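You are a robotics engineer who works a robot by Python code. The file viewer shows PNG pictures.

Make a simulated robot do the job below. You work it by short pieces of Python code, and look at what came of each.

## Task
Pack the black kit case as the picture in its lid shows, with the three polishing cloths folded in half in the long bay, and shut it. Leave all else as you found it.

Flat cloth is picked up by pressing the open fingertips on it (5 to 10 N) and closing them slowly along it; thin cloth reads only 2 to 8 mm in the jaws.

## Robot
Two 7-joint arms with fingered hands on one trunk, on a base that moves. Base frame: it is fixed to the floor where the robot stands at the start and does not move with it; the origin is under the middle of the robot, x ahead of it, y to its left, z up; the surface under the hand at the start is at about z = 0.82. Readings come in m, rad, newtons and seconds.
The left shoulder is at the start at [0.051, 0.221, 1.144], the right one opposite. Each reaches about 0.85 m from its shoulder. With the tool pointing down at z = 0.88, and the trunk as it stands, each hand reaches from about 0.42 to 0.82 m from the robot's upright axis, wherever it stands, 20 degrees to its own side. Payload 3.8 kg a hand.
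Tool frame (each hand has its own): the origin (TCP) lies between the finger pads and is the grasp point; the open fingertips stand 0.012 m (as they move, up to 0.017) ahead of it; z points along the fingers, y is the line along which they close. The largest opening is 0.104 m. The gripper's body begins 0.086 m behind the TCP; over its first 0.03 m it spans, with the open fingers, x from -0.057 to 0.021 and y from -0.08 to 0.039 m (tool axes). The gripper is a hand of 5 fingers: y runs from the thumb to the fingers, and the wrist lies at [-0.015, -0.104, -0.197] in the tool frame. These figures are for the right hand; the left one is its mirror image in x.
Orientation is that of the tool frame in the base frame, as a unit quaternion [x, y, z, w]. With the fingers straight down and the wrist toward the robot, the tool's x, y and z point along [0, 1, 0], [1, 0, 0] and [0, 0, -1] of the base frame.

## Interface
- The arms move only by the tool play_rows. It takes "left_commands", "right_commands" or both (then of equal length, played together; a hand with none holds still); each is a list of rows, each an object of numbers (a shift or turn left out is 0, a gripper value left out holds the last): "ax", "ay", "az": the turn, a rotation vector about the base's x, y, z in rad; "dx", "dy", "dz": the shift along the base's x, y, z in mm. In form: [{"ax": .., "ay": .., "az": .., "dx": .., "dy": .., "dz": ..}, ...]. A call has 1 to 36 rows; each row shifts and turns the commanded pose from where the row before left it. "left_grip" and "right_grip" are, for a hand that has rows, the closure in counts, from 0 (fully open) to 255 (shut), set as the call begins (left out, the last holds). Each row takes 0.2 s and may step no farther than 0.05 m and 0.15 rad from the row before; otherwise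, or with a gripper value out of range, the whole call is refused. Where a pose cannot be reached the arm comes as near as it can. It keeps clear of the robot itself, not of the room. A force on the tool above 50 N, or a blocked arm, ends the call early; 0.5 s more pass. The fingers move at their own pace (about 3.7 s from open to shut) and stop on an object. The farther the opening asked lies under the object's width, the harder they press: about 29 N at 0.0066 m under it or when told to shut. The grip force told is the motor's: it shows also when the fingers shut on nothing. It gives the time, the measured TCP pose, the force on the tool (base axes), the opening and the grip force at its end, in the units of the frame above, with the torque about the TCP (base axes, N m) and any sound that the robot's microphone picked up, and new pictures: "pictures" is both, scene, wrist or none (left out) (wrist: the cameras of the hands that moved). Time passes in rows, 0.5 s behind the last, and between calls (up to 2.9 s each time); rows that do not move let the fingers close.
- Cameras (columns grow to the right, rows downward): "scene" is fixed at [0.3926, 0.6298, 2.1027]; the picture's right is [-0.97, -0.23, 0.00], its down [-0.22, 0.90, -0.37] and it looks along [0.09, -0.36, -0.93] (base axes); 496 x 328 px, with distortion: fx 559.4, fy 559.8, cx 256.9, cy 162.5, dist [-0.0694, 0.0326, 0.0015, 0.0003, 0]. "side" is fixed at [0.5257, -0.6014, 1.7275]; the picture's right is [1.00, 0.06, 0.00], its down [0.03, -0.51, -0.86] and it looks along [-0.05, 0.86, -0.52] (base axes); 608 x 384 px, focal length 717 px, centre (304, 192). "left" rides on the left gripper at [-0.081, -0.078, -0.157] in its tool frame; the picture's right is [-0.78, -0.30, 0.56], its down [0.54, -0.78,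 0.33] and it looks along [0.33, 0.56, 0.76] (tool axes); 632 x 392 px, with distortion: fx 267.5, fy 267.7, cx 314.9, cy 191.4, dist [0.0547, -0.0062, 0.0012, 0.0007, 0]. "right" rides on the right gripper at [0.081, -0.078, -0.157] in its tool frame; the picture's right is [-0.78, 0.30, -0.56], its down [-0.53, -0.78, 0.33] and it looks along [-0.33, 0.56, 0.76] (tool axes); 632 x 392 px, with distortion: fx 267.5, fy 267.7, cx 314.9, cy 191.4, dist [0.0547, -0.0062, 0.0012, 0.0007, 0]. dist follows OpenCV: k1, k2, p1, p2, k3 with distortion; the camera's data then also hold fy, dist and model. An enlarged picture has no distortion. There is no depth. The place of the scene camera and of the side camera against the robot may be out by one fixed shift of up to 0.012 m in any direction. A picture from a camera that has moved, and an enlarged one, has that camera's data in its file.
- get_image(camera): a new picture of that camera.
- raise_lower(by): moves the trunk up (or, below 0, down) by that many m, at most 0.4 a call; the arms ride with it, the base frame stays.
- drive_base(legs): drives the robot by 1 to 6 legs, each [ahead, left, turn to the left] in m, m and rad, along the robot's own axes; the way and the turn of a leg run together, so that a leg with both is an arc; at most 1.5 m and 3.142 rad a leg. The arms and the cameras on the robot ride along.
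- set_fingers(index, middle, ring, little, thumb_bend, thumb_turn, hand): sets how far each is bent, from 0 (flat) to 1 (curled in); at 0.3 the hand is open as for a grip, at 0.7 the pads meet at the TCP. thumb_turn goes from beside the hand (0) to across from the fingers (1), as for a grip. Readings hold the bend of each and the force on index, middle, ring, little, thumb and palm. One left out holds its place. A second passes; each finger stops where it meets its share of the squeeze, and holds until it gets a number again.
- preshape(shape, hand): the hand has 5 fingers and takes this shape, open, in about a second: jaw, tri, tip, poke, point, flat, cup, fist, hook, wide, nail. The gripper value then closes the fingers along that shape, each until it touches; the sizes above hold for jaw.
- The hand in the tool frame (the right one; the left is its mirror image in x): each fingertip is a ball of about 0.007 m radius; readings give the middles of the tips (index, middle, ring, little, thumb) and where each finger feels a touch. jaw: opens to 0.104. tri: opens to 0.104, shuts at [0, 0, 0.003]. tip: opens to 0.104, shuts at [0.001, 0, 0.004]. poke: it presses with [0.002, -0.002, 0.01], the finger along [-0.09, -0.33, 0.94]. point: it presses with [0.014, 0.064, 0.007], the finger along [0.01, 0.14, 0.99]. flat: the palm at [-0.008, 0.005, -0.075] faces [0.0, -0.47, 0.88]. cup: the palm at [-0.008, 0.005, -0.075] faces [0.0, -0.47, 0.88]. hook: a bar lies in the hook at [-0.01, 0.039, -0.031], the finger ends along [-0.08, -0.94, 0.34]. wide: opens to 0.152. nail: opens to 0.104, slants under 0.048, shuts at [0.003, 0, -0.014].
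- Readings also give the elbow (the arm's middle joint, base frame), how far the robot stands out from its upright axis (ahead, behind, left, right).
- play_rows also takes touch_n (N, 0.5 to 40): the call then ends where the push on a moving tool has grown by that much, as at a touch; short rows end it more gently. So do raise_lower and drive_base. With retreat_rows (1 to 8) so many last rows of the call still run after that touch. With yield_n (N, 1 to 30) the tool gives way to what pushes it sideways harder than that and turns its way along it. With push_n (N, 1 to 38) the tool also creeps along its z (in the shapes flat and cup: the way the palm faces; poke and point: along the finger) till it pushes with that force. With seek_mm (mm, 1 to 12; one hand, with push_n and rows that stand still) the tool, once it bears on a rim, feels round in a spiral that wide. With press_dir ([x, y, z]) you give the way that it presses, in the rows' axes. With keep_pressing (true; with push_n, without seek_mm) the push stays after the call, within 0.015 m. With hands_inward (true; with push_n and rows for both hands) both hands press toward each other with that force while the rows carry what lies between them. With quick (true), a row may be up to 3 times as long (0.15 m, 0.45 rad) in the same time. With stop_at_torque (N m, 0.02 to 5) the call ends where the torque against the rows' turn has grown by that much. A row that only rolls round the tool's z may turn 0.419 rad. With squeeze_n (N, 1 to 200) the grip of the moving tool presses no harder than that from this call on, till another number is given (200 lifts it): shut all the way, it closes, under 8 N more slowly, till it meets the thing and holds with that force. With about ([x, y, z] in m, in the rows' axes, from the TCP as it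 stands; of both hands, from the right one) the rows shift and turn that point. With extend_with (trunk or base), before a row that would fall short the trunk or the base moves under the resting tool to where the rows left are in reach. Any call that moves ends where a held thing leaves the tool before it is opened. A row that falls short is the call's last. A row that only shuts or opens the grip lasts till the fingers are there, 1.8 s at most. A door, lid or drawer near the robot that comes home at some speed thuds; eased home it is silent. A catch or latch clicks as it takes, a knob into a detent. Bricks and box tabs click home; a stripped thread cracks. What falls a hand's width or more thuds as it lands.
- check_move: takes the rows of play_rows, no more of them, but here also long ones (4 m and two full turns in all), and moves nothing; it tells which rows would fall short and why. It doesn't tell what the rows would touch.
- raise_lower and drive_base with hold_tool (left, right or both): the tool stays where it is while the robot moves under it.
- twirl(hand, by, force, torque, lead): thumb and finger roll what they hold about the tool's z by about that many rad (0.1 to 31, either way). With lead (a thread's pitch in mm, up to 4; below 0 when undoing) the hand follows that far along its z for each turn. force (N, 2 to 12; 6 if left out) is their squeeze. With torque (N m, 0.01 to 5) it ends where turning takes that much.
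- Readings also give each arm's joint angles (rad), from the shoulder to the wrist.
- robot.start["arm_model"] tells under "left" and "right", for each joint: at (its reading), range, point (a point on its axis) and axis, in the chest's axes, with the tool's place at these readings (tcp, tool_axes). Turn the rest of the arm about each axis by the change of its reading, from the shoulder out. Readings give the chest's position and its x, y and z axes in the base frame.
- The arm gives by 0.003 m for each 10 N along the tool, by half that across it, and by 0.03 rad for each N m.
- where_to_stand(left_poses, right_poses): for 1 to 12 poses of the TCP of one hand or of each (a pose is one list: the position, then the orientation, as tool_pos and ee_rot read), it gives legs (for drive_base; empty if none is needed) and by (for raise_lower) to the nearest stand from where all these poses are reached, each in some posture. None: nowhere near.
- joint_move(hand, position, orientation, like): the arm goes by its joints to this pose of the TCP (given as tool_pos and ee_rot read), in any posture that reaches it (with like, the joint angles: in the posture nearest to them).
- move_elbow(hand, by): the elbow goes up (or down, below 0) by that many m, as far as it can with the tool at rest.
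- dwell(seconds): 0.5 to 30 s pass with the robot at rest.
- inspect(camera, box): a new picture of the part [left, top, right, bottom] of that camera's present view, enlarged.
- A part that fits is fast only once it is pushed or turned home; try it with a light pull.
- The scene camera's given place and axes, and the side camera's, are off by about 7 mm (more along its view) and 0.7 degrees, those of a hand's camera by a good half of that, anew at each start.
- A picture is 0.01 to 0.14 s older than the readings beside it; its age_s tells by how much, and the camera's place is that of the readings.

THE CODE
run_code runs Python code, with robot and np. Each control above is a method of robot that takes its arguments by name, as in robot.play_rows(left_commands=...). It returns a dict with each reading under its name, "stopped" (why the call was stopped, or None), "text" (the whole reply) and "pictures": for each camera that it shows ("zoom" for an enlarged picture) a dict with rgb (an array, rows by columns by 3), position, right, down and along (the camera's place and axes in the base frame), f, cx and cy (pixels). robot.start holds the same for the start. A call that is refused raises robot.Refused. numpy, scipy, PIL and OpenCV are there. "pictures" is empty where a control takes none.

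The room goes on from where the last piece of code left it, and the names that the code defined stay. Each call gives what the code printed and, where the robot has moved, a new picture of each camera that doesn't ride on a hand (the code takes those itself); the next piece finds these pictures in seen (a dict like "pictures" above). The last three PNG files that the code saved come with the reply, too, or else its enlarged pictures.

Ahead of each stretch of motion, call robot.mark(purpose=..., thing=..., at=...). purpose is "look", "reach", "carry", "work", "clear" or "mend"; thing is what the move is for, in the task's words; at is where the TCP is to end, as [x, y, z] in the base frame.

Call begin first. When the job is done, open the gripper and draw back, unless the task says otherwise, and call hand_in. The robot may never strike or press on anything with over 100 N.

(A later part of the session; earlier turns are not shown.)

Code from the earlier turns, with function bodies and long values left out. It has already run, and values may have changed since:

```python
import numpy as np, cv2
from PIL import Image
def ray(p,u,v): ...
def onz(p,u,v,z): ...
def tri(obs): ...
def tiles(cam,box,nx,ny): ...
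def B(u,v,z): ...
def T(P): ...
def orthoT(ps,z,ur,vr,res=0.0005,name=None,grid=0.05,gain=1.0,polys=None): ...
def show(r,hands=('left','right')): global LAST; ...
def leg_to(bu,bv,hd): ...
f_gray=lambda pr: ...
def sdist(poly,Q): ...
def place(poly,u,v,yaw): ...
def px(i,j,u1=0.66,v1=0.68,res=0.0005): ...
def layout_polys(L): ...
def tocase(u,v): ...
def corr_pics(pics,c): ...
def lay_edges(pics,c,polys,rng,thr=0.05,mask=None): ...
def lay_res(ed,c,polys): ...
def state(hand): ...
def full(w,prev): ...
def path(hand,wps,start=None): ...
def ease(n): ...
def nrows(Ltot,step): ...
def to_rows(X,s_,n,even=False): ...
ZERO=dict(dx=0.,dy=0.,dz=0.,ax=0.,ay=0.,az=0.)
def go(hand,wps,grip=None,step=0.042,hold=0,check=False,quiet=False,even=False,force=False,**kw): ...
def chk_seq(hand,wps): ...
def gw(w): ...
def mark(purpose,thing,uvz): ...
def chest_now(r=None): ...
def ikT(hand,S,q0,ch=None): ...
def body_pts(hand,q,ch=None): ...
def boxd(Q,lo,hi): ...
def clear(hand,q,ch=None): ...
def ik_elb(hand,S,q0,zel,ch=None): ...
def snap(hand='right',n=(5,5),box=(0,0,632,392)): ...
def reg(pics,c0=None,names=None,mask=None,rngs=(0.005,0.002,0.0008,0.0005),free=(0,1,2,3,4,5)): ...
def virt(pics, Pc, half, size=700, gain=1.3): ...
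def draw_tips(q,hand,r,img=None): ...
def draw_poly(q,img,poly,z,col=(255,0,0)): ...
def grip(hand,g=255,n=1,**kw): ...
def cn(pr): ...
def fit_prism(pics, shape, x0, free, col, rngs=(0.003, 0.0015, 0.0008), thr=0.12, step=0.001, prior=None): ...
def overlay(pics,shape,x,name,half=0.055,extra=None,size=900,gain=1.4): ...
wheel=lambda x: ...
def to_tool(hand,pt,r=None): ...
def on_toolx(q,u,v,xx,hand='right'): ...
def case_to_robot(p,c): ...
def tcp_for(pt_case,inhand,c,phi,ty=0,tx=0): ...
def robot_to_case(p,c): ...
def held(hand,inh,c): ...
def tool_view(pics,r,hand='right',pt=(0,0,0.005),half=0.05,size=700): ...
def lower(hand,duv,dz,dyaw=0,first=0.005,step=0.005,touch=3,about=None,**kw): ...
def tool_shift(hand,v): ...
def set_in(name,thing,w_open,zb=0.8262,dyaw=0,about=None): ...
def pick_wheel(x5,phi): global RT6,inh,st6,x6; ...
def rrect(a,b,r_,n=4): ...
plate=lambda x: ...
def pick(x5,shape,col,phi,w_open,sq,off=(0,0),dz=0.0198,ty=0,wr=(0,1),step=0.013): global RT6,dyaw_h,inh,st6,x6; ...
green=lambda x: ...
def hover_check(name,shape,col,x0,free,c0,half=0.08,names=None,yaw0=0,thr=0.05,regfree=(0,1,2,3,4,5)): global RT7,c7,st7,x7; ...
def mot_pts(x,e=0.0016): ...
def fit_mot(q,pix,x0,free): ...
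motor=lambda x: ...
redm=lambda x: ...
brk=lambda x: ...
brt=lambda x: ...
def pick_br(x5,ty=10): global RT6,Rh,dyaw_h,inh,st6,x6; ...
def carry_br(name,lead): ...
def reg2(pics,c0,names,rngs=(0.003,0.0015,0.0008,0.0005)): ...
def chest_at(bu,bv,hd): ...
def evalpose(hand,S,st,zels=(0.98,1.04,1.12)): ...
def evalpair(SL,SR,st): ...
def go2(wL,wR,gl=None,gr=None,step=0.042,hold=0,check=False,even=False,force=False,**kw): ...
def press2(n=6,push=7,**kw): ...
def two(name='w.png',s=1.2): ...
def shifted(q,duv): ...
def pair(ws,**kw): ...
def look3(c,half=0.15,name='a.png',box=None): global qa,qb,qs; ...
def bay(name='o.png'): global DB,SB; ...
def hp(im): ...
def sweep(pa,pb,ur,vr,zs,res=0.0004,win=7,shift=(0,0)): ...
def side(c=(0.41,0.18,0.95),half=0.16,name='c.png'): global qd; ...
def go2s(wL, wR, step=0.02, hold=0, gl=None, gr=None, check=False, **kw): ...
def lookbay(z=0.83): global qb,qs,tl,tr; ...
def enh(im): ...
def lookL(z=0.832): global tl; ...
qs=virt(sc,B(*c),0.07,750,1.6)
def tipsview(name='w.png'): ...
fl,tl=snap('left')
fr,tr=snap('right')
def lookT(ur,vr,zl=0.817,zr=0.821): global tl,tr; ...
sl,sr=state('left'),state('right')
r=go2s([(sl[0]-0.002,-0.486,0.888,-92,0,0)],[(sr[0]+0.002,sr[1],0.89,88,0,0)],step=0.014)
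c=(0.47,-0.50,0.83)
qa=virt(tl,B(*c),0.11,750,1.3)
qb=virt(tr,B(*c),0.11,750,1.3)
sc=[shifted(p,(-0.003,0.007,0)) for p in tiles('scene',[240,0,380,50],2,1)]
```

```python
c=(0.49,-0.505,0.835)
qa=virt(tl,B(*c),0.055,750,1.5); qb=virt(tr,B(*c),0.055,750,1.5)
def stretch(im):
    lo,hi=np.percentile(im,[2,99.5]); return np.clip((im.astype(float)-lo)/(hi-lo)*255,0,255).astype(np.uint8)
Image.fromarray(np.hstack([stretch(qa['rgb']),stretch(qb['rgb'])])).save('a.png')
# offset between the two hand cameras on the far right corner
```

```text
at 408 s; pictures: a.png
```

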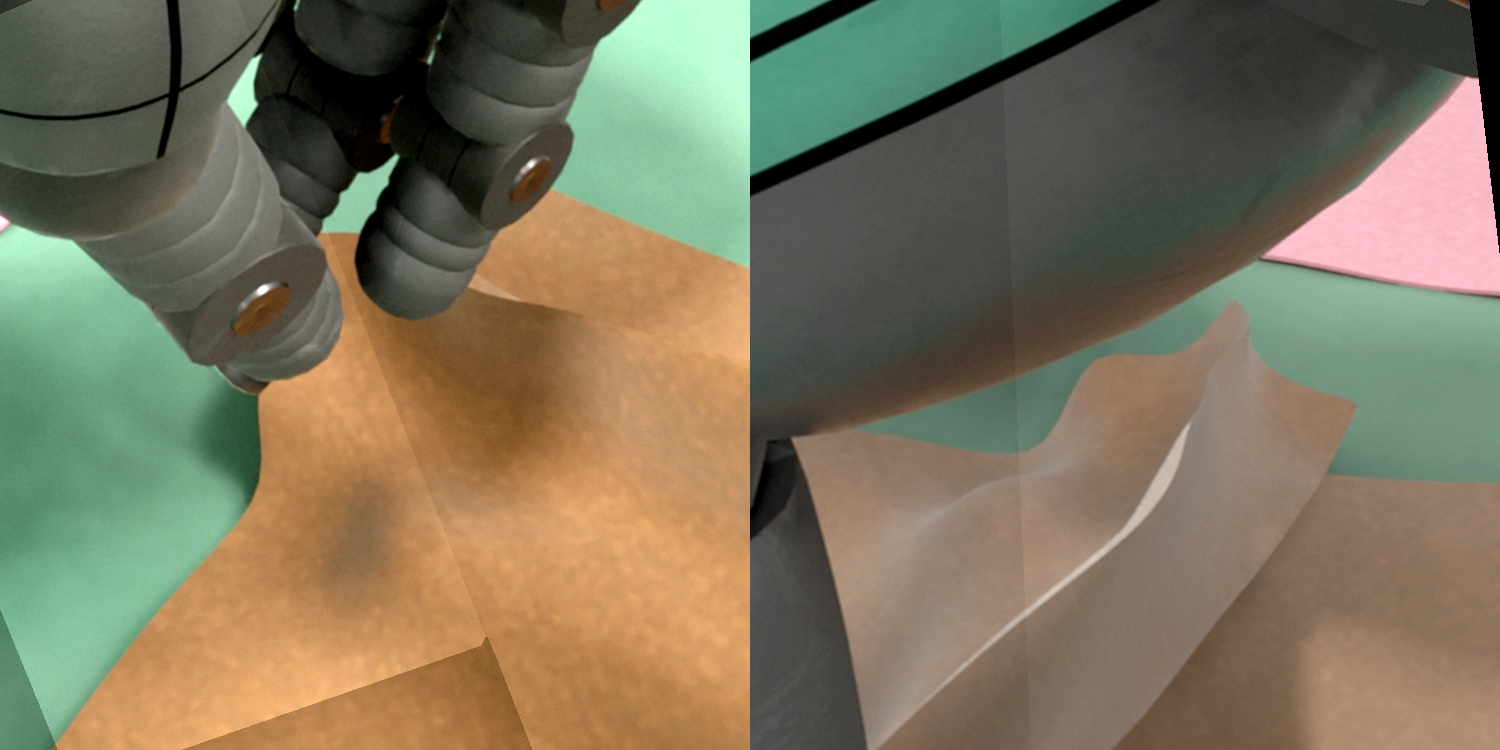

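```python
mark('mend','brown polishing cloth',(0.481,-0.505,0.831))
r=go('left',[(0.481,-0.503,0.872,-92,0,0),(0.481,-0.505,0.85,-92,0,0),(0.481,-0.505,0.831,-92,0,0)],grip=gw(0.06),step=0.0065); print(r['left_fingertips'])
tipsview('a.png')
r=robot.play_rows(left_commands=[ZERO]*3,left_grip=gw(0.014),squeeze_n=14); show(r); print(r['left_fingertips'])
tipsview('w.png'); lookT((0.20,0.54),(-0.68,-0.36))
```

```text
t 411.0 stopped None base [-0.0391, -0.3135, 0.08]
left uvz [ 0.4815 -0.5056  0.8311] phi -91.8 zax [-0.  0. -1.] F [0.1, -0.1, 0.4] w 0.0612 gf 0.0 elb [ 0.3  -0.14  1.01] q [ 1.77  0.06 -1.42  0.96  1.8  -1.11 -0.67] ff [0.1, 0.1, 0.0, 0.0, 0.0, 0.0]
extra {"left joints allow a turn about the tool's z of": [0.349, -2.269]}
[[-0.0061, 0.0371, 0.0036], [0.011, 0.0373, 0.0038], [0.0275, 0.0375, -0.0003], [0.043, 0.0388, -0.0118], [0.0001, -0.0384, 0.0026]]
t 412.9 stopped None base [-0.0391, -0.3134, 0.08]
left uvz [ 0.4814 -0.5056  0.8312] phi -91.8 zax [-0.  0. -1.] F [-0.1, -0.1, 0.5] w 0.008 gf 1.6 elb [ 0.3  -0.14  1.01] q [ 1.77  0.06 -1.42  0.96  1.8  -1.11 -0.67] ff [0.0, 0.1, 0.0, 0.0, 0.0, 0.1]
right uvz [ 0.2805 -0.511   0.8899] phi 88.1 zax [-0.   -0.01 -1.  ] F [0.6, -0.1, 0.2] w 0.0 gf 28.9 elb [ 0.04 -0.81  1.03] q [ 1.78  1.26 -1.31  2.14  2.11 -1.29 -0.82] ff [0.0, 0.0, 0.1, 0.1, 0.0, 0.0]
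extra {'left_mean force': [0.01, -0.17, 0.39], 'right_mean force': [0.57, -0.2, 0.2], "left joints allow a turn about the tool's z of": [0.349, -2.269]}
[[-0.006, 0.0082, 0.0038], [0.0106, 0.01, 0.0041], [0.0277, 0.0059, 0.0008], [0.0416, 0.0075, -0.0119], [-0.0009, -0.0096, 0.0018]]
at 413 s; pictures: scene, side, w.png, b.png
```

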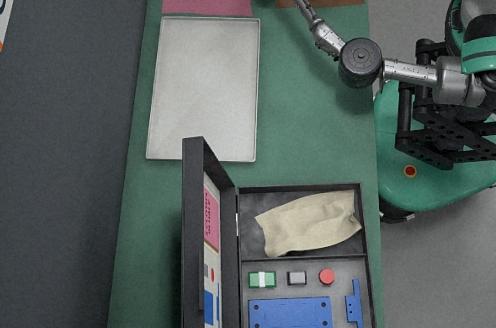

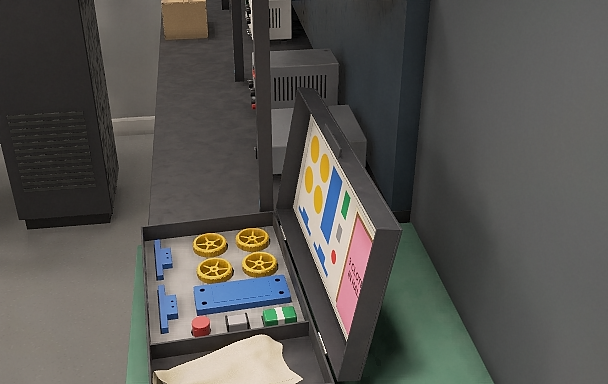

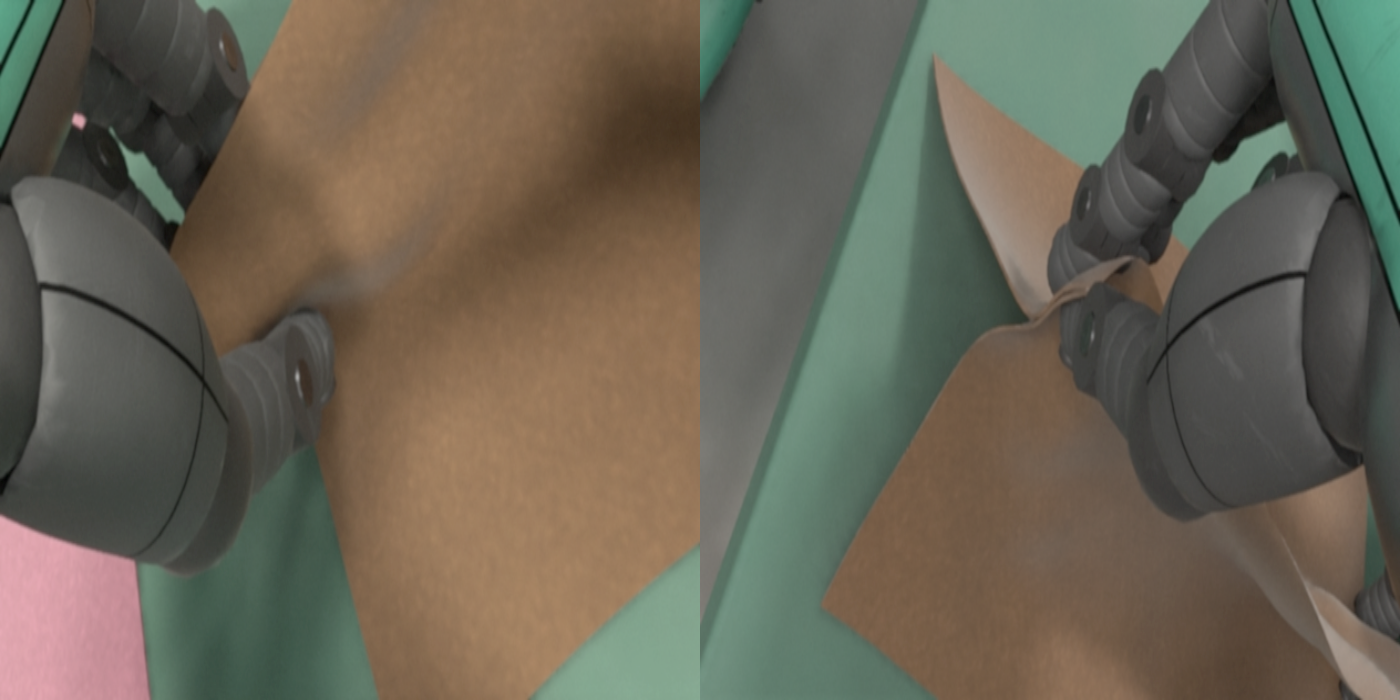

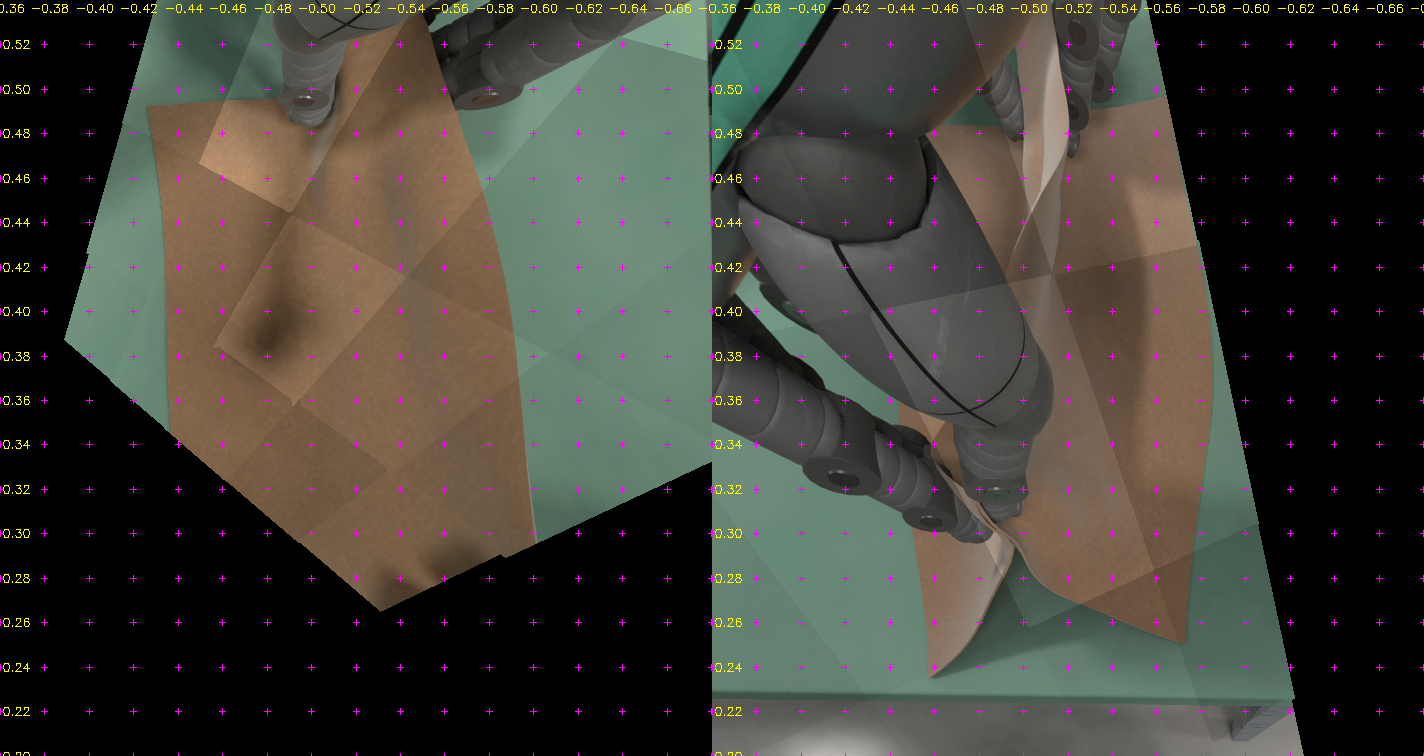

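```python
r=robot.play_rows(left_commands=[ZERO]*2,left_grip=255,squeeze_n=14); show(r,('left',)); print(r['left_fingertips'])
mark('carry','brown polishing cloth',(0.53,0.20,0.865))
r=go2s([(0.479,-0.506,0.885,-90,0,0),(0.480,-0.50,0.96,-90,5,0)],[(0.279,-0.511,0.895,89,0,0),(0.276,-0.503,0.96,90,0,0)],step=0.018,hold=1); print(r['left_fingertips'],r['right_fingertips'])
def look2(c,half=0.15,name='a.png'):
    global qa,qb
    qa=virt(snap('left')[1],B(c[0]+0.02,c[1],c[2]),half,750,1.3); qb=virt(snap('right')[1],B(c[0]-0.02,c[1],c[2]),half,750,1.3)
    Image.fromarray(np.hstack([qa['rgb'],qb['rgb']])).save(name)
look2((0.38,-0.5,0.92))
```

```text
t 414.2 stopped None base [-0.0391, -0.3134, 0.08]
left uvz [ 0.4812 -0.5056  0.8316] phi -91.8 zax [-0.  0. -1.] F [-0.4, 0.1, 1.1] w 0.003 gf 14.0 elb [ 0.3  -0.14  1.01] q [ 1.77  0.06 -1.42  0.96  1.8  -1.11 -0.67] ff [0.0, 0.0, 0.0, 0.0, 0.0, 0.0]
extra {'left_mean force': [-0.11, -0.14, 0.62], 'right_mean force': [0.55, -0.22, 0.21], "left joints allow a turn about the tool's z of": [0.349, -2.269]}
[[-0.0062, 0.0068, 0.0044], [0.011, 0.0071, 0.0026], [0.027, 0.0027, 0.001], [0.043, 0.0056, -0.0125], [0.0004, -0.0064, 0.0005]]
rows 11 spacing 0.2003..0.2092
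t 416.7 stopped None base [-0.0391, -0.3134, 0.08]
left uvz [ 0.4797 -0.4998  0.9596] phi -90.3 zax [ 0.09  0.   -1.  ] F [0.0, -0.1, 0.1] w 0.0004 gf 15.0 elb [ 0.3  -0.13  1.08] q [ 2.    0.1  -1.38  1.03  1.82 -1.21 -0.54] ff [0.0, 0.1, 0.1, 0.1, 0.1, 0.1]
right uvz [ 0.2762 -0.5034  0.9604] phi 89.9 zax [-0. -0. -1.] F [0.4, 0.0, 0.3] w 0.0 gf 29.0 elb [ 0.05 -0.81  1.04] q [ 1.88  1.19 -1.21  2.08  2.22 -1.43 -0.73] ff [0.0, 0.0, 0.0, 0.0, 0.1, 0.1]
extra {"left joints allow a turn about the tool's z of": [0.349, -2.269], "right joints allow a turn about the tool's z of": [3.665, -2.443]}
[[-0.0065, 0.0053, 0.0036], [0.0106, 0.0066, 0.0033], [0.0265, 0.0014, 0.0013], [0.044, 0.0019, -0.012], [-0.0003, -0.0062, 0.0024]] [[0.0071, 0.0031, 0.004], [-0.0075, 0.0037, 0.0053], [-0.0283, -0.0011, 0.0011], [-0.0428, 0.0025, -0.0126], [0.0002, -0.005, 0.0007]]
at 418 s; pictures: scene, side, a.png
```

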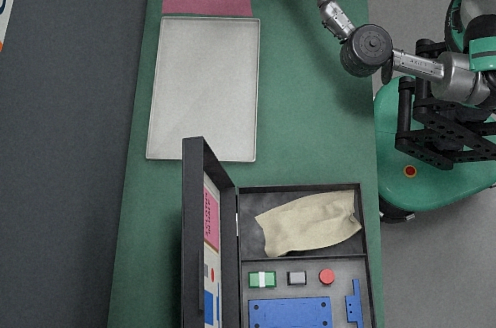

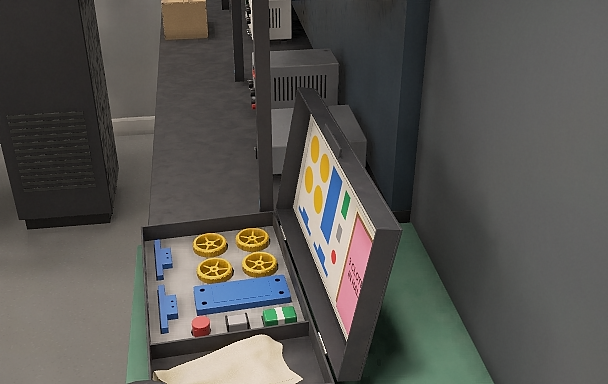

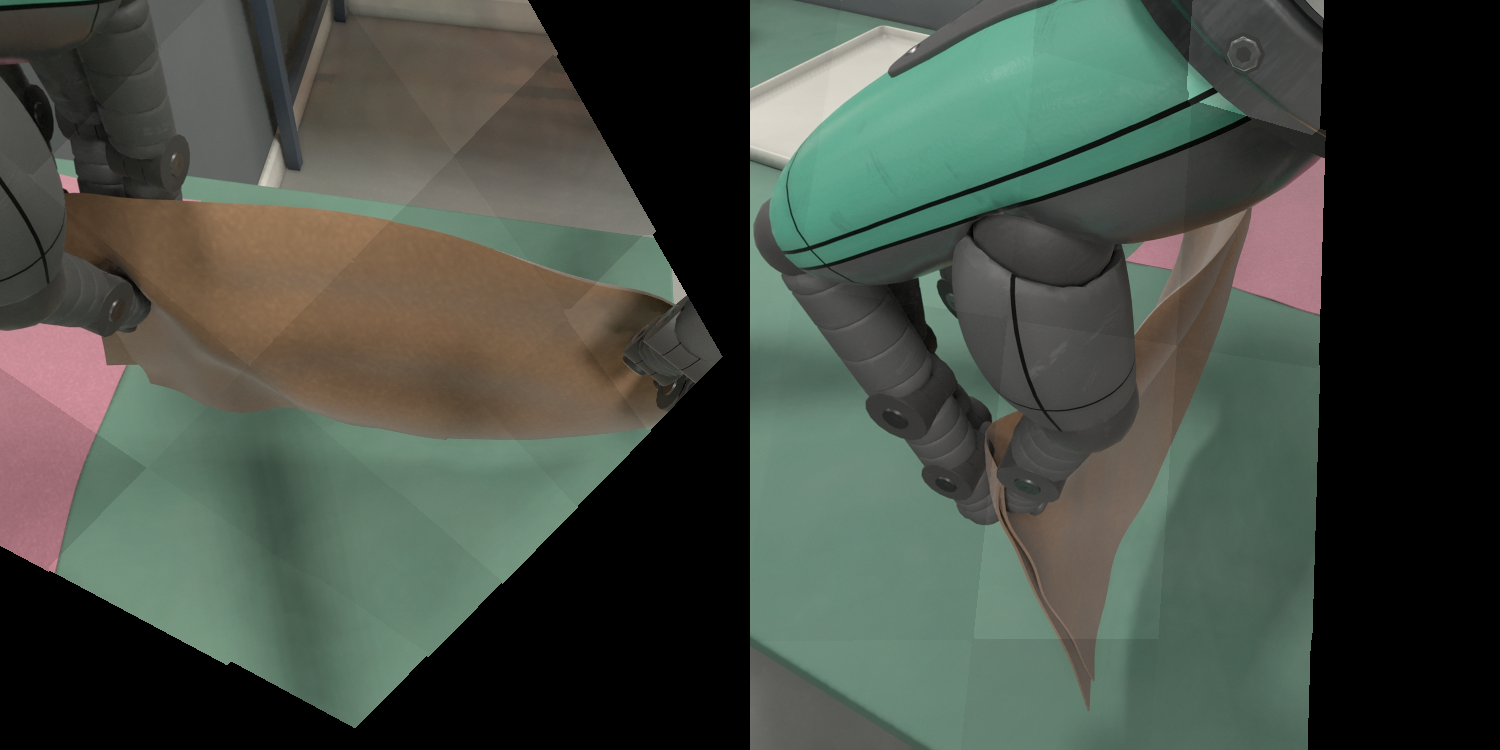

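```python
r=robot.drive_base(legs=[leg_to(-0.1,0.03,-7.5)]); show(r)
print(state('left').round(3),state('right').round(3))
r=go2s([(0.50,-0.06,0.96,-89,10,0),(0.513,0.045,0.955,-87.3,15,0)],[(0.298,-0.066,0.96,91,0,0),(0.311,0.033,0.955,92.7,0,0)],step=0.03,hold=1)
look3((0.41,0.04,0.92),0.16); side((0.41,0.05,0.96))
```

```text
t 420.2 stopped None base [-0.108, 0.0081, 0.08]
left uvz [ 0.4839 -0.1693  0.9597] phi -90.3 zax [ 0.09  0.   -1.  ] F [0.1, 0.0, 0.0] w 0.0004 gf 14.4 elb [0.3  0.2  1.08] q [ 2.    0.1  -1.38  1.03  1.82 -1.21 -0.54] ff [0.0, 0.1, 0.1, 0.0, 0.0, 0.0]
right uvz [ 0.2801 -0.1724  0.9604] phi 89.8 zax [-0. -0. -1.] F [-0.1, 0.0, 0.0] w 0.0 gf 29.2 elb [ 0.06 -0.48  1.05] q [ 1.88  1.19 -1.21  2.08  2.21 -1.43 -0.73] ff [0.0, 0.0, 0.0, 0.0, 0.0, 0.1]
[  0.484  -0.169   0.96  -90.289   5.2     0.158] [ 0.28  -0.172  0.96  89.82   0.024  0.228]
rows 10 spacing 0.2020..0.2038
t 422.6 stopped None base [-0.108, 0.0081, 0.08]
left uvz [0.5125 0.0443 0.9547] phi -87.1 zax [ 0.26  0.02 -0.97] F [0.0, 0.1, 0.2] w 0.0004 gf 14.4 elb [0.27 0.39 1.05] q [ 1.92  0.76 -1.32  1.59  1.77 -1.19 -0.65] ff [0.1, 0.1, 0.1, 0.1, 0.0, 0.0]
right uvz [0.3109 0.0323 0.9552] phi 92.7 zax [-0.  0. -1.] F [0.3, 0.0, 0.4] w 0.0 gf 28.9 elb [ 0.2  -0.36  1.06] q [ 1.95  0.55 -1.32  1.9   1.98 -1.22 -0.38] ff [0.1, 0.0, 0.0, 0.0, 0.1, 0.0]
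extra {"left joints allow a turn about the tool's z of": [2.269, -1.571], "right joints allow a turn about the tool's z of": [3.665, -2.443]}
at 423 s; pictures: scene, side, a.png, b.png, c.png
```

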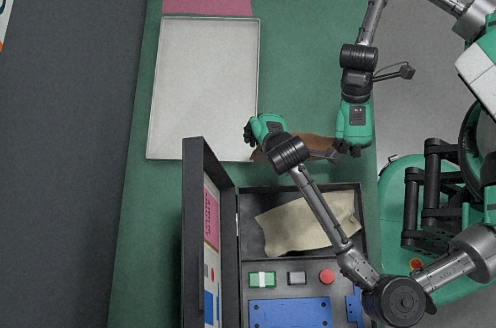

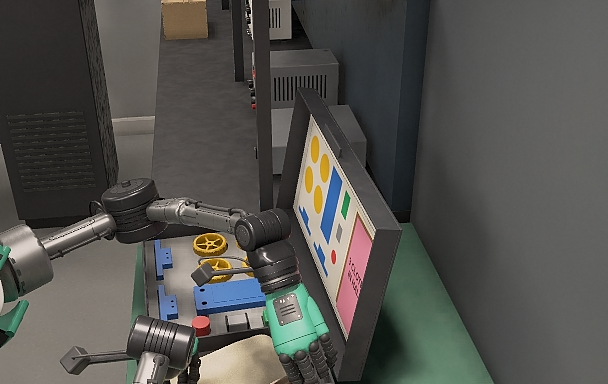

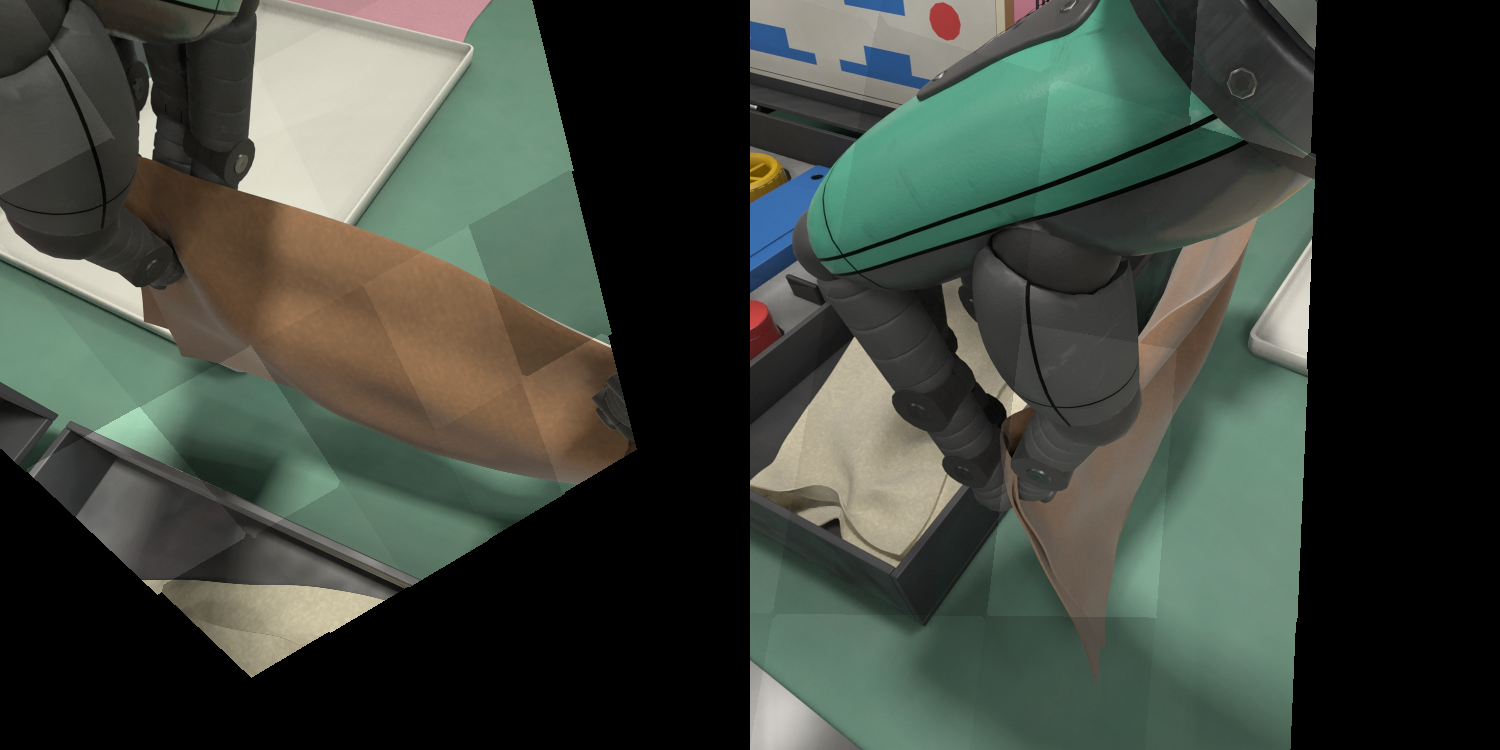

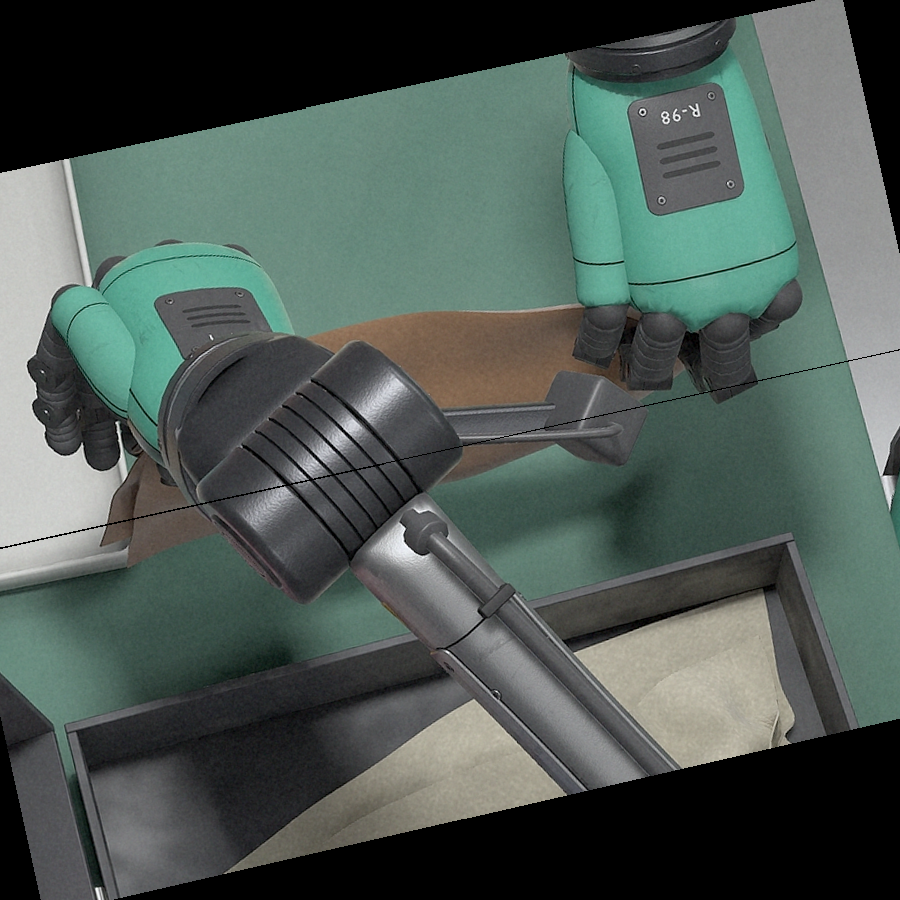

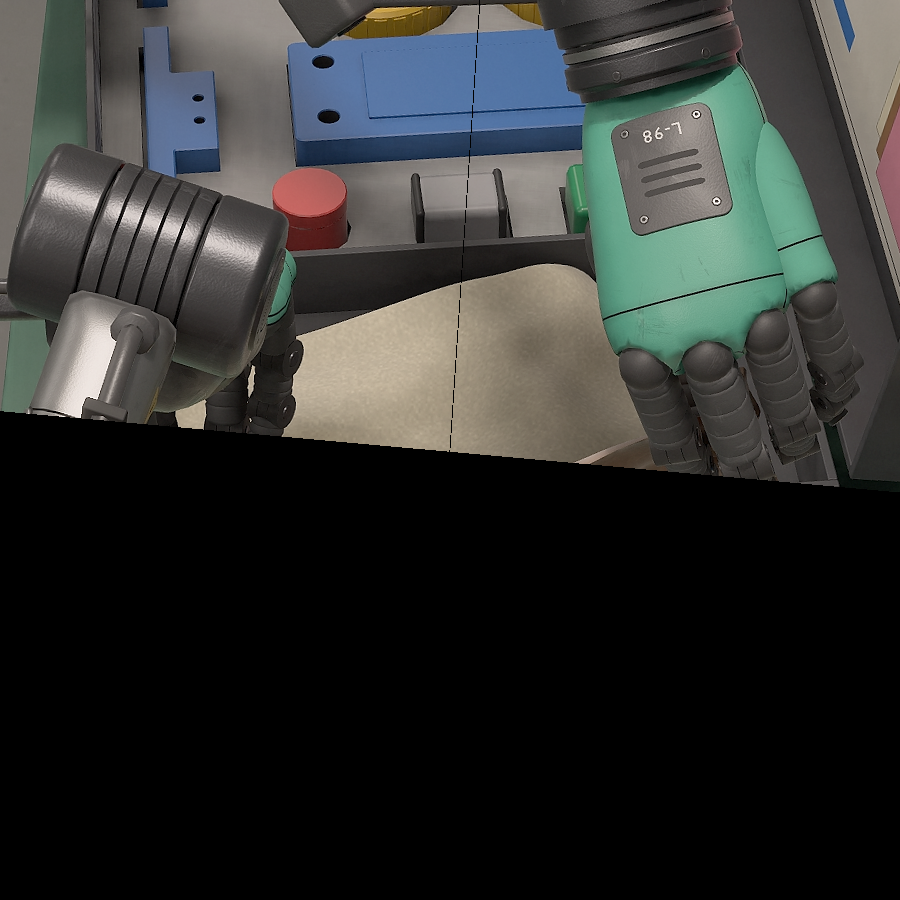

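```python
qs2=shifted(qs,(-0.003+0.005,0.007+0.003,0))
for n,o in dict(fartop=[(qa,144,322),(qs2,100,545)],farbot=[(qa,182,355),(qs2,128,566)]).items():
    X,e=tri(o); print(n,T(X).round(3),e)
for p in [(347,682),(355,647),(252,425)]:
    o,d=ray(qb,*p); o=T(o); d=T(d); print([(o+d*(v-o[1])/d[1]).round(3) for v in (0.02,0.028,0.036)])
# the case's right near/far top corners as each camera sees them
print('near corner R',T(onz(qb,143,573,0.872)).round(4),'scene',T(onz(shifted(qs,(-0.003,0.007,0)),793,534,0.872)).round(4))
print('far corner L',T(onz(qa,69,423,0.869)).round(4),'scene',T(onz(shifted(qs,(-0.003,0.007,0)),66,723,0.872)).round(4))
```

```text
fartop [0.548 0.058 0.907] [0.0021, 0.0021]
farbot [0.54  0.057 0.879] [0.0017, 0.0017]
[array([0.323, 0.02 , 0.74 ]), array([0.333, 0.028, 0.697]), array([0.344, 0.036, 0.655])]
[array([0.333, 0.02 , 0.769]), array([0.345, 0.028, 0.73 ]), array([0.356, 0.036, 0.691])]
[array([0.297, 0.02 , 0.999]), array([0.304, 0.028, 0.986]), array([0.312, 0.036, 0.973])]
near corner R [0.2854 0.0898 0.872 ] scene [0.2796 0.0894 0.872 ]
far corner L [0.5726 0.1156 0.869 ] scene [0.5689 0.107  0.872 ]
at 423 s; pictures: none, as the robot has not moved
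```

```python
mark('carry','brown polishing cloth',(0.513,0.207,0.859))
wL=[(0.519,0.072,0.908,-87,15,-3),(0.520,0.117,0.894,-87,15,-8),(0.517,0.162,0.883,-87,15,-15),(0.515,0.192,0.871,-87,15,-20),(0.514,0.206,0.860,-87,15,-22)]
wR=[(0.318,0.054,0.922,93,0,3),(0.319,0.096,0.906,93,0,8),(0.316,0.146,0.893,93,0,15),(0.314,0.184,0.882,93,0,20),(0.313,0.199,0.873,93,0,22)]
go2s(wL,wR,step=0.02,check=True)
```

```text
rows 13 spacing 0.2015..0.2025
CHECK ['every row is in reach']
at 423 s; pictures: scene, side
```

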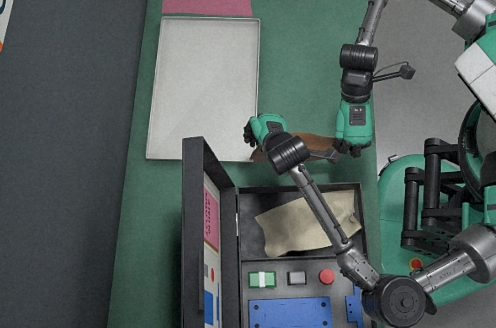

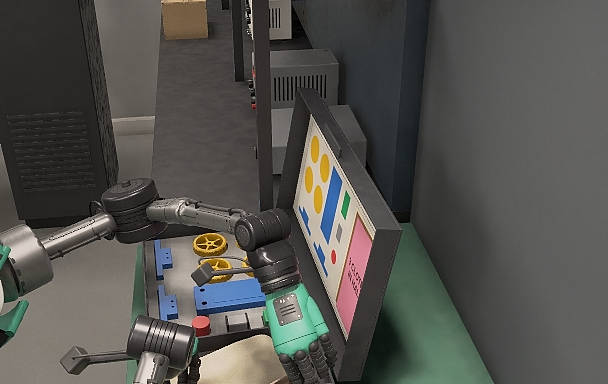

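```python
r=go2s(wL,wR,step=0.02,hold=1)
lookbay(0.838); two('w.png'); side((0.41,0.19,0.89))
```

```text
rows 14 spacing 0.2015..0.2025
t 426.1 stopped None base [-0.108, 0.0081, 0.08]
left uvz [0.5142 0.2065 0.8608] phi -93.1 zax [ 0.27 -0.36 -0.89] F [-0.3, -0.4, 0.4] w 0.0004 gf 13.7 elb [0.17 0.49 0.99] q [ 1.44  1.22 -1.12  1.55  2.36 -1.06 -1.48] ff [0.0, 0.1, 0.0, 0.1, 0.0, 0.0]
right uvz [0.313  0.199  0.8723] phi 93.2 zax [ 0.02 -0.38 -0.93] F [0.8, 0.1, 0.3] w 0.0 gf 29.2 elb [ 0.24 -0.14  1.09] q [ 2.06 -0.23 -1.57  1.29  1.84 -1.32 -0.24] ff [0.0, 0.1, 0.0, 0.0, 0.0, 0.0]
extra {"left joints allow a turn about the tool's z of": [2.094, -0.698], "right joints allow a turn about the tool's z of": [1.396, -0.524]}
at 426 s; pictures: scene, side, b.png, w.png, c.png
```

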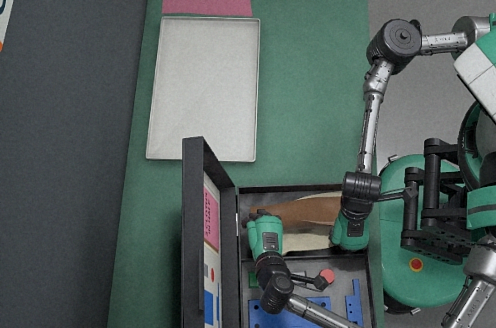

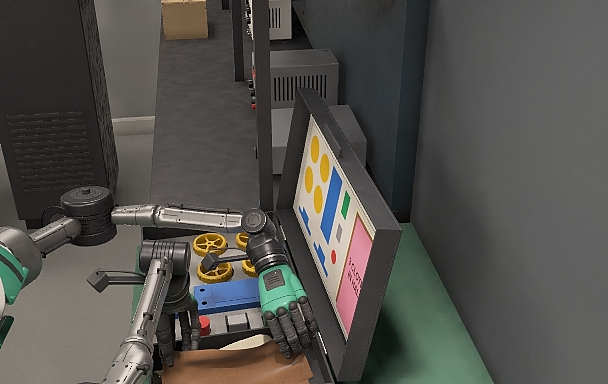

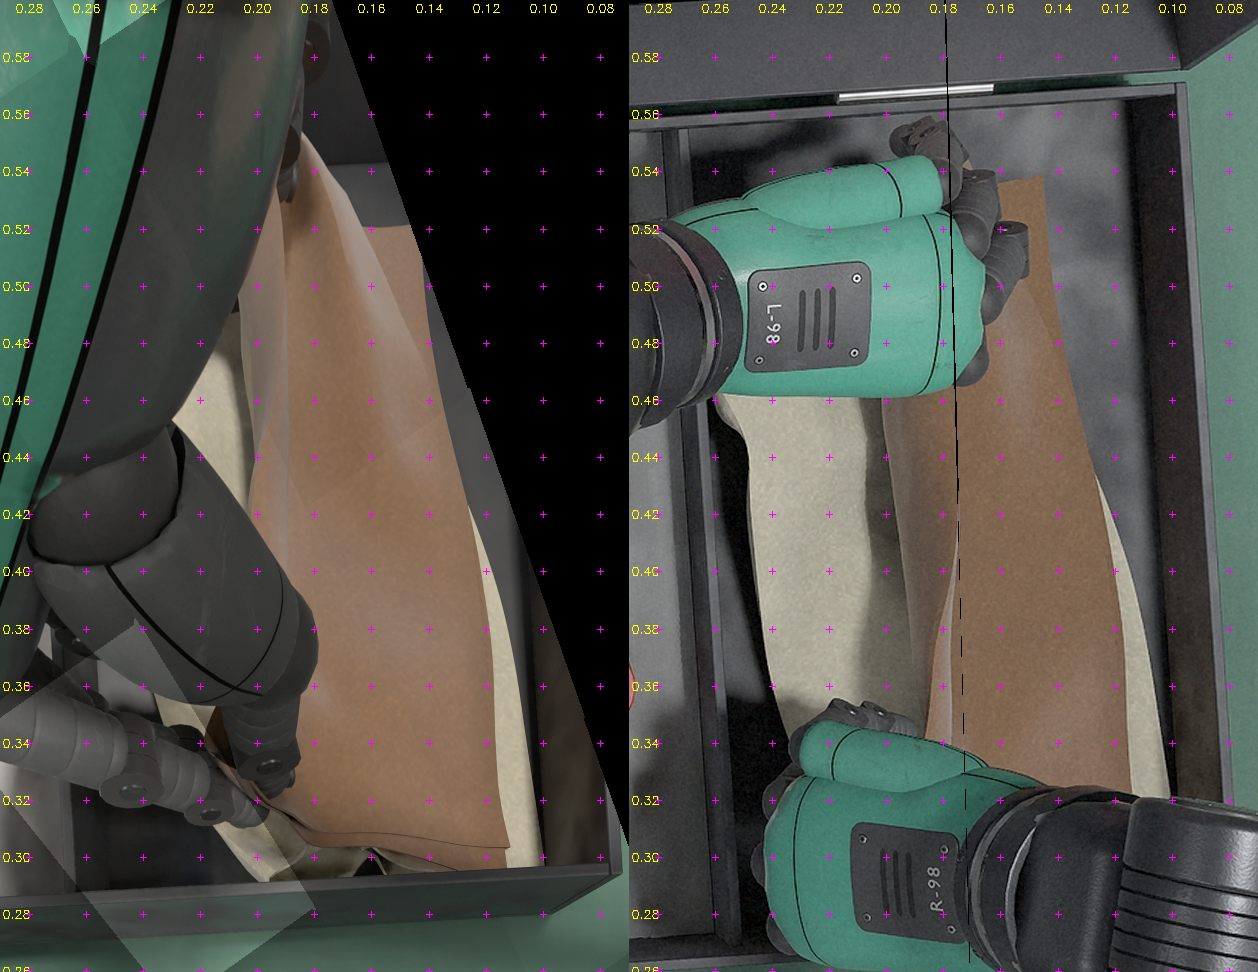

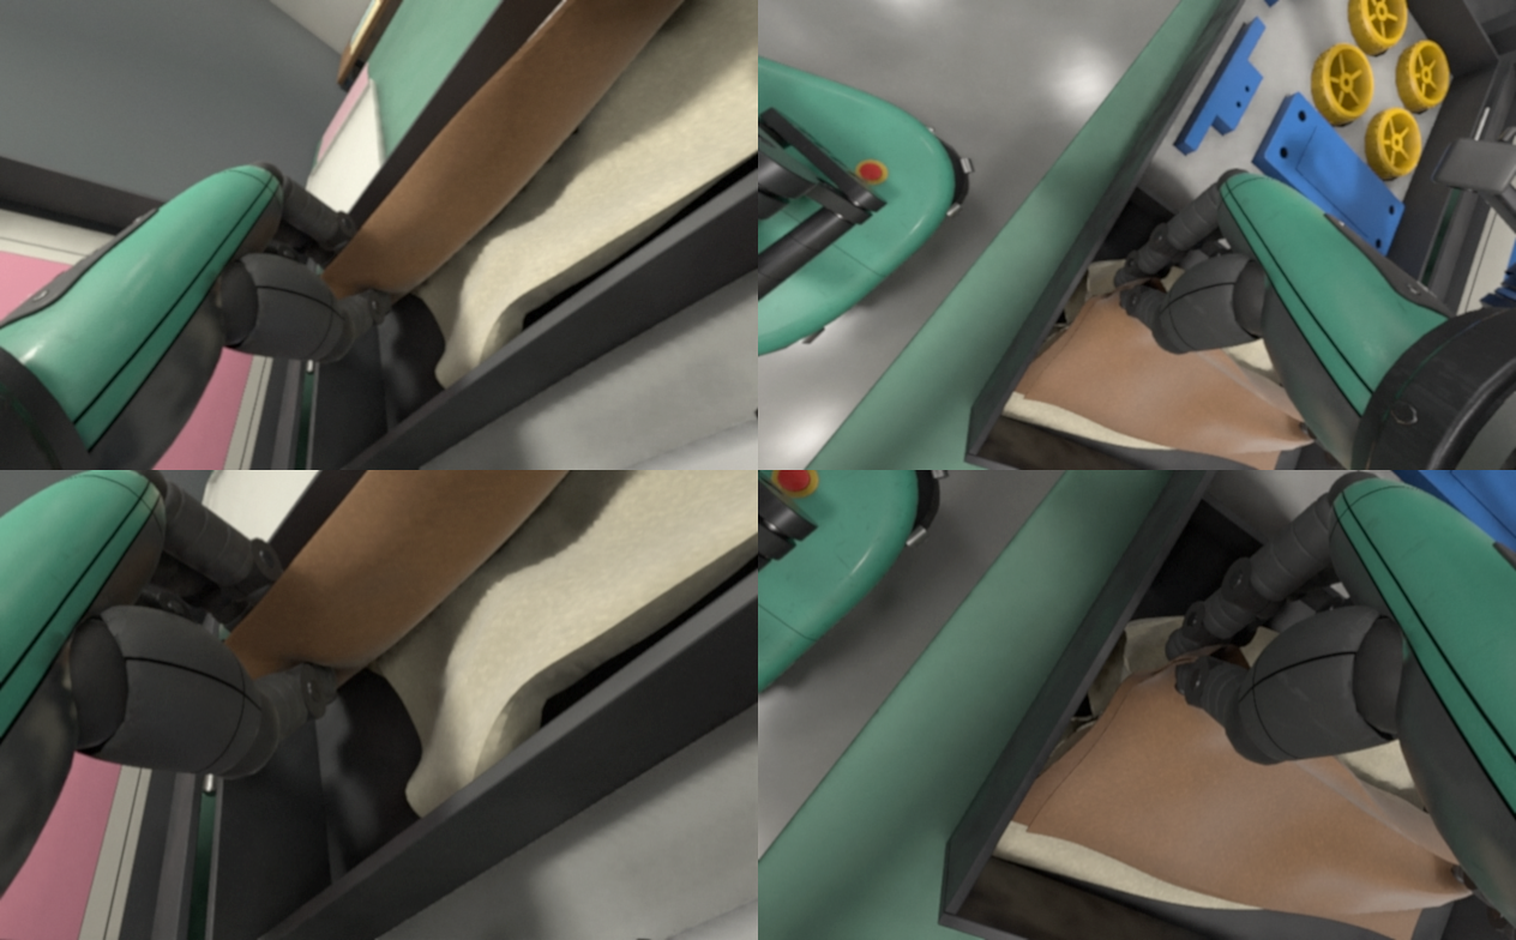

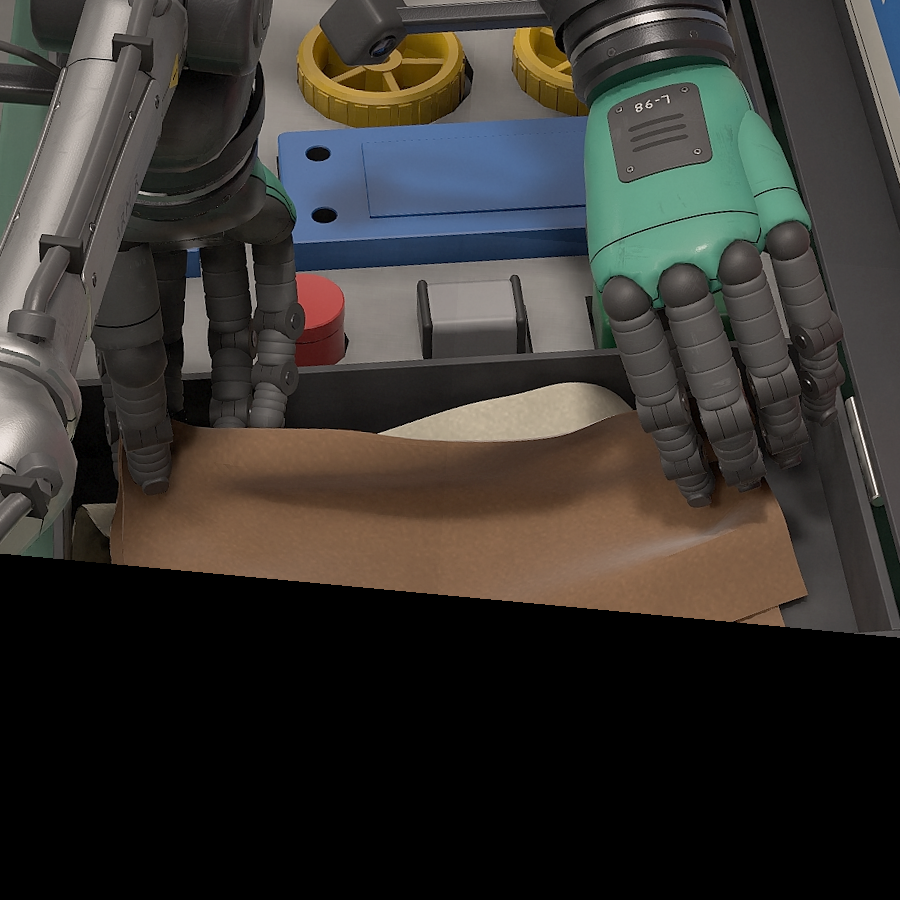

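```python
mark('clear','brown polishing cloth',(0.49,0.24,0.96))
r=robot.play_rows(left_commands=[ZERO]*3,right_commands=[ZERO]*3,left_grip=gw(0.022),right_grip=gw(0.022)); show(r)
wL=[(0.513,0.226,0.870,-87,15,-22),(0.511,0.25,0.889,-87,15,-18),(0.505,0.26,0.92,-88,14,-10),(0.49,0.23,0.97,-90,10,0)]
wR=[(0.312,0.219,0.880,93,0,22),(0.311,0.242,0.897,93,0,16),(0.308,0.245,0.925,92,0,8),(0.30,0.18,0.97,90,0,0)]
r=go2s(wL,wR,step=0.02)
lookbay(0.84); lookL(0.838); side((0.41,0.19,0.89))
```

```text
t 427.5 stopped None base [-0.108, 0.0081, 0.08]
left uvz [0.5144 0.2065 0.8603] phi -93.1 zax [ 0.26 -0.36 -0.89] F [-0.3, -0.2, 0.3] w 0.0246 gf 0.1 elb [0.17 0.49 0.99] q [ 1.44  1.22 -1.12  1.55  2.36 -1.06 -1.48] ff [0.0, 0.0, 0.0, 0.0, 0.0, 0.1]
right uvz [0.3132 0.1989 0.8724] phi 93.2 zax [ 0.02 -0.38 -0.93] F [0.3, 0.0, 0.1] w 0.0224 gf 0.1 elb [ 0.24 -0.14  1.09] q [ 2.06 -0.23 -1.57  1.29  1.84 -1.32 -0.24] ff [0.0, 0.0, 0.1, 0.1, 0.0, 0.1]
extra {'left_mean force': [-0.29, -0.27, 0.32], 'right_mean force': [0.53, 0.02, 0.06], "left joints allow a turn about the tool's z of": [2.094, -0.698], "right joints allow a turn about the tool's z of": [1.396, -0.524]}
rows 12 spacing 0.1955..0.2017
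t 430.4 stopped None base [-0.108, 0.0081, 0.08]
left uvz [0.49   0.2297 0.9711] phi -90.0 zax [ 0.17 -0.   -0.99] F [0.1, -0.1, 0.3] w 0.0246 gf 0.0 elb [0.2  0.47 1.04] q [ 1.82  1.12 -1.13  1.56  2.01 -1.48 -1.  ] ff [0.1, 0.0, 0.0, 0.0, 0.1, 0.0]
right uvz [0.2997 0.1808 0.97  ] phi 89.8 zax [ 0.    0.01 -1.  ] F [0.0, 0.2, -0.1] w 0.0224 gf 0.1 elb [ 0.24 -0.24  1.12] q [ 2.15  0.12 -1.46  1.63  1.98 -1.05 -0.17] ff [0.1, 0.0, 0.0, 0.0, 0.0, 0.0]
extra {"left joints allow a turn about the tool's z of": [1.92, -4.014], "right joints allow a turn about the tool's z of": [1.745, -1.396]}
at 430 s; pictures: scene, side, b.png, a.png, c.png
```

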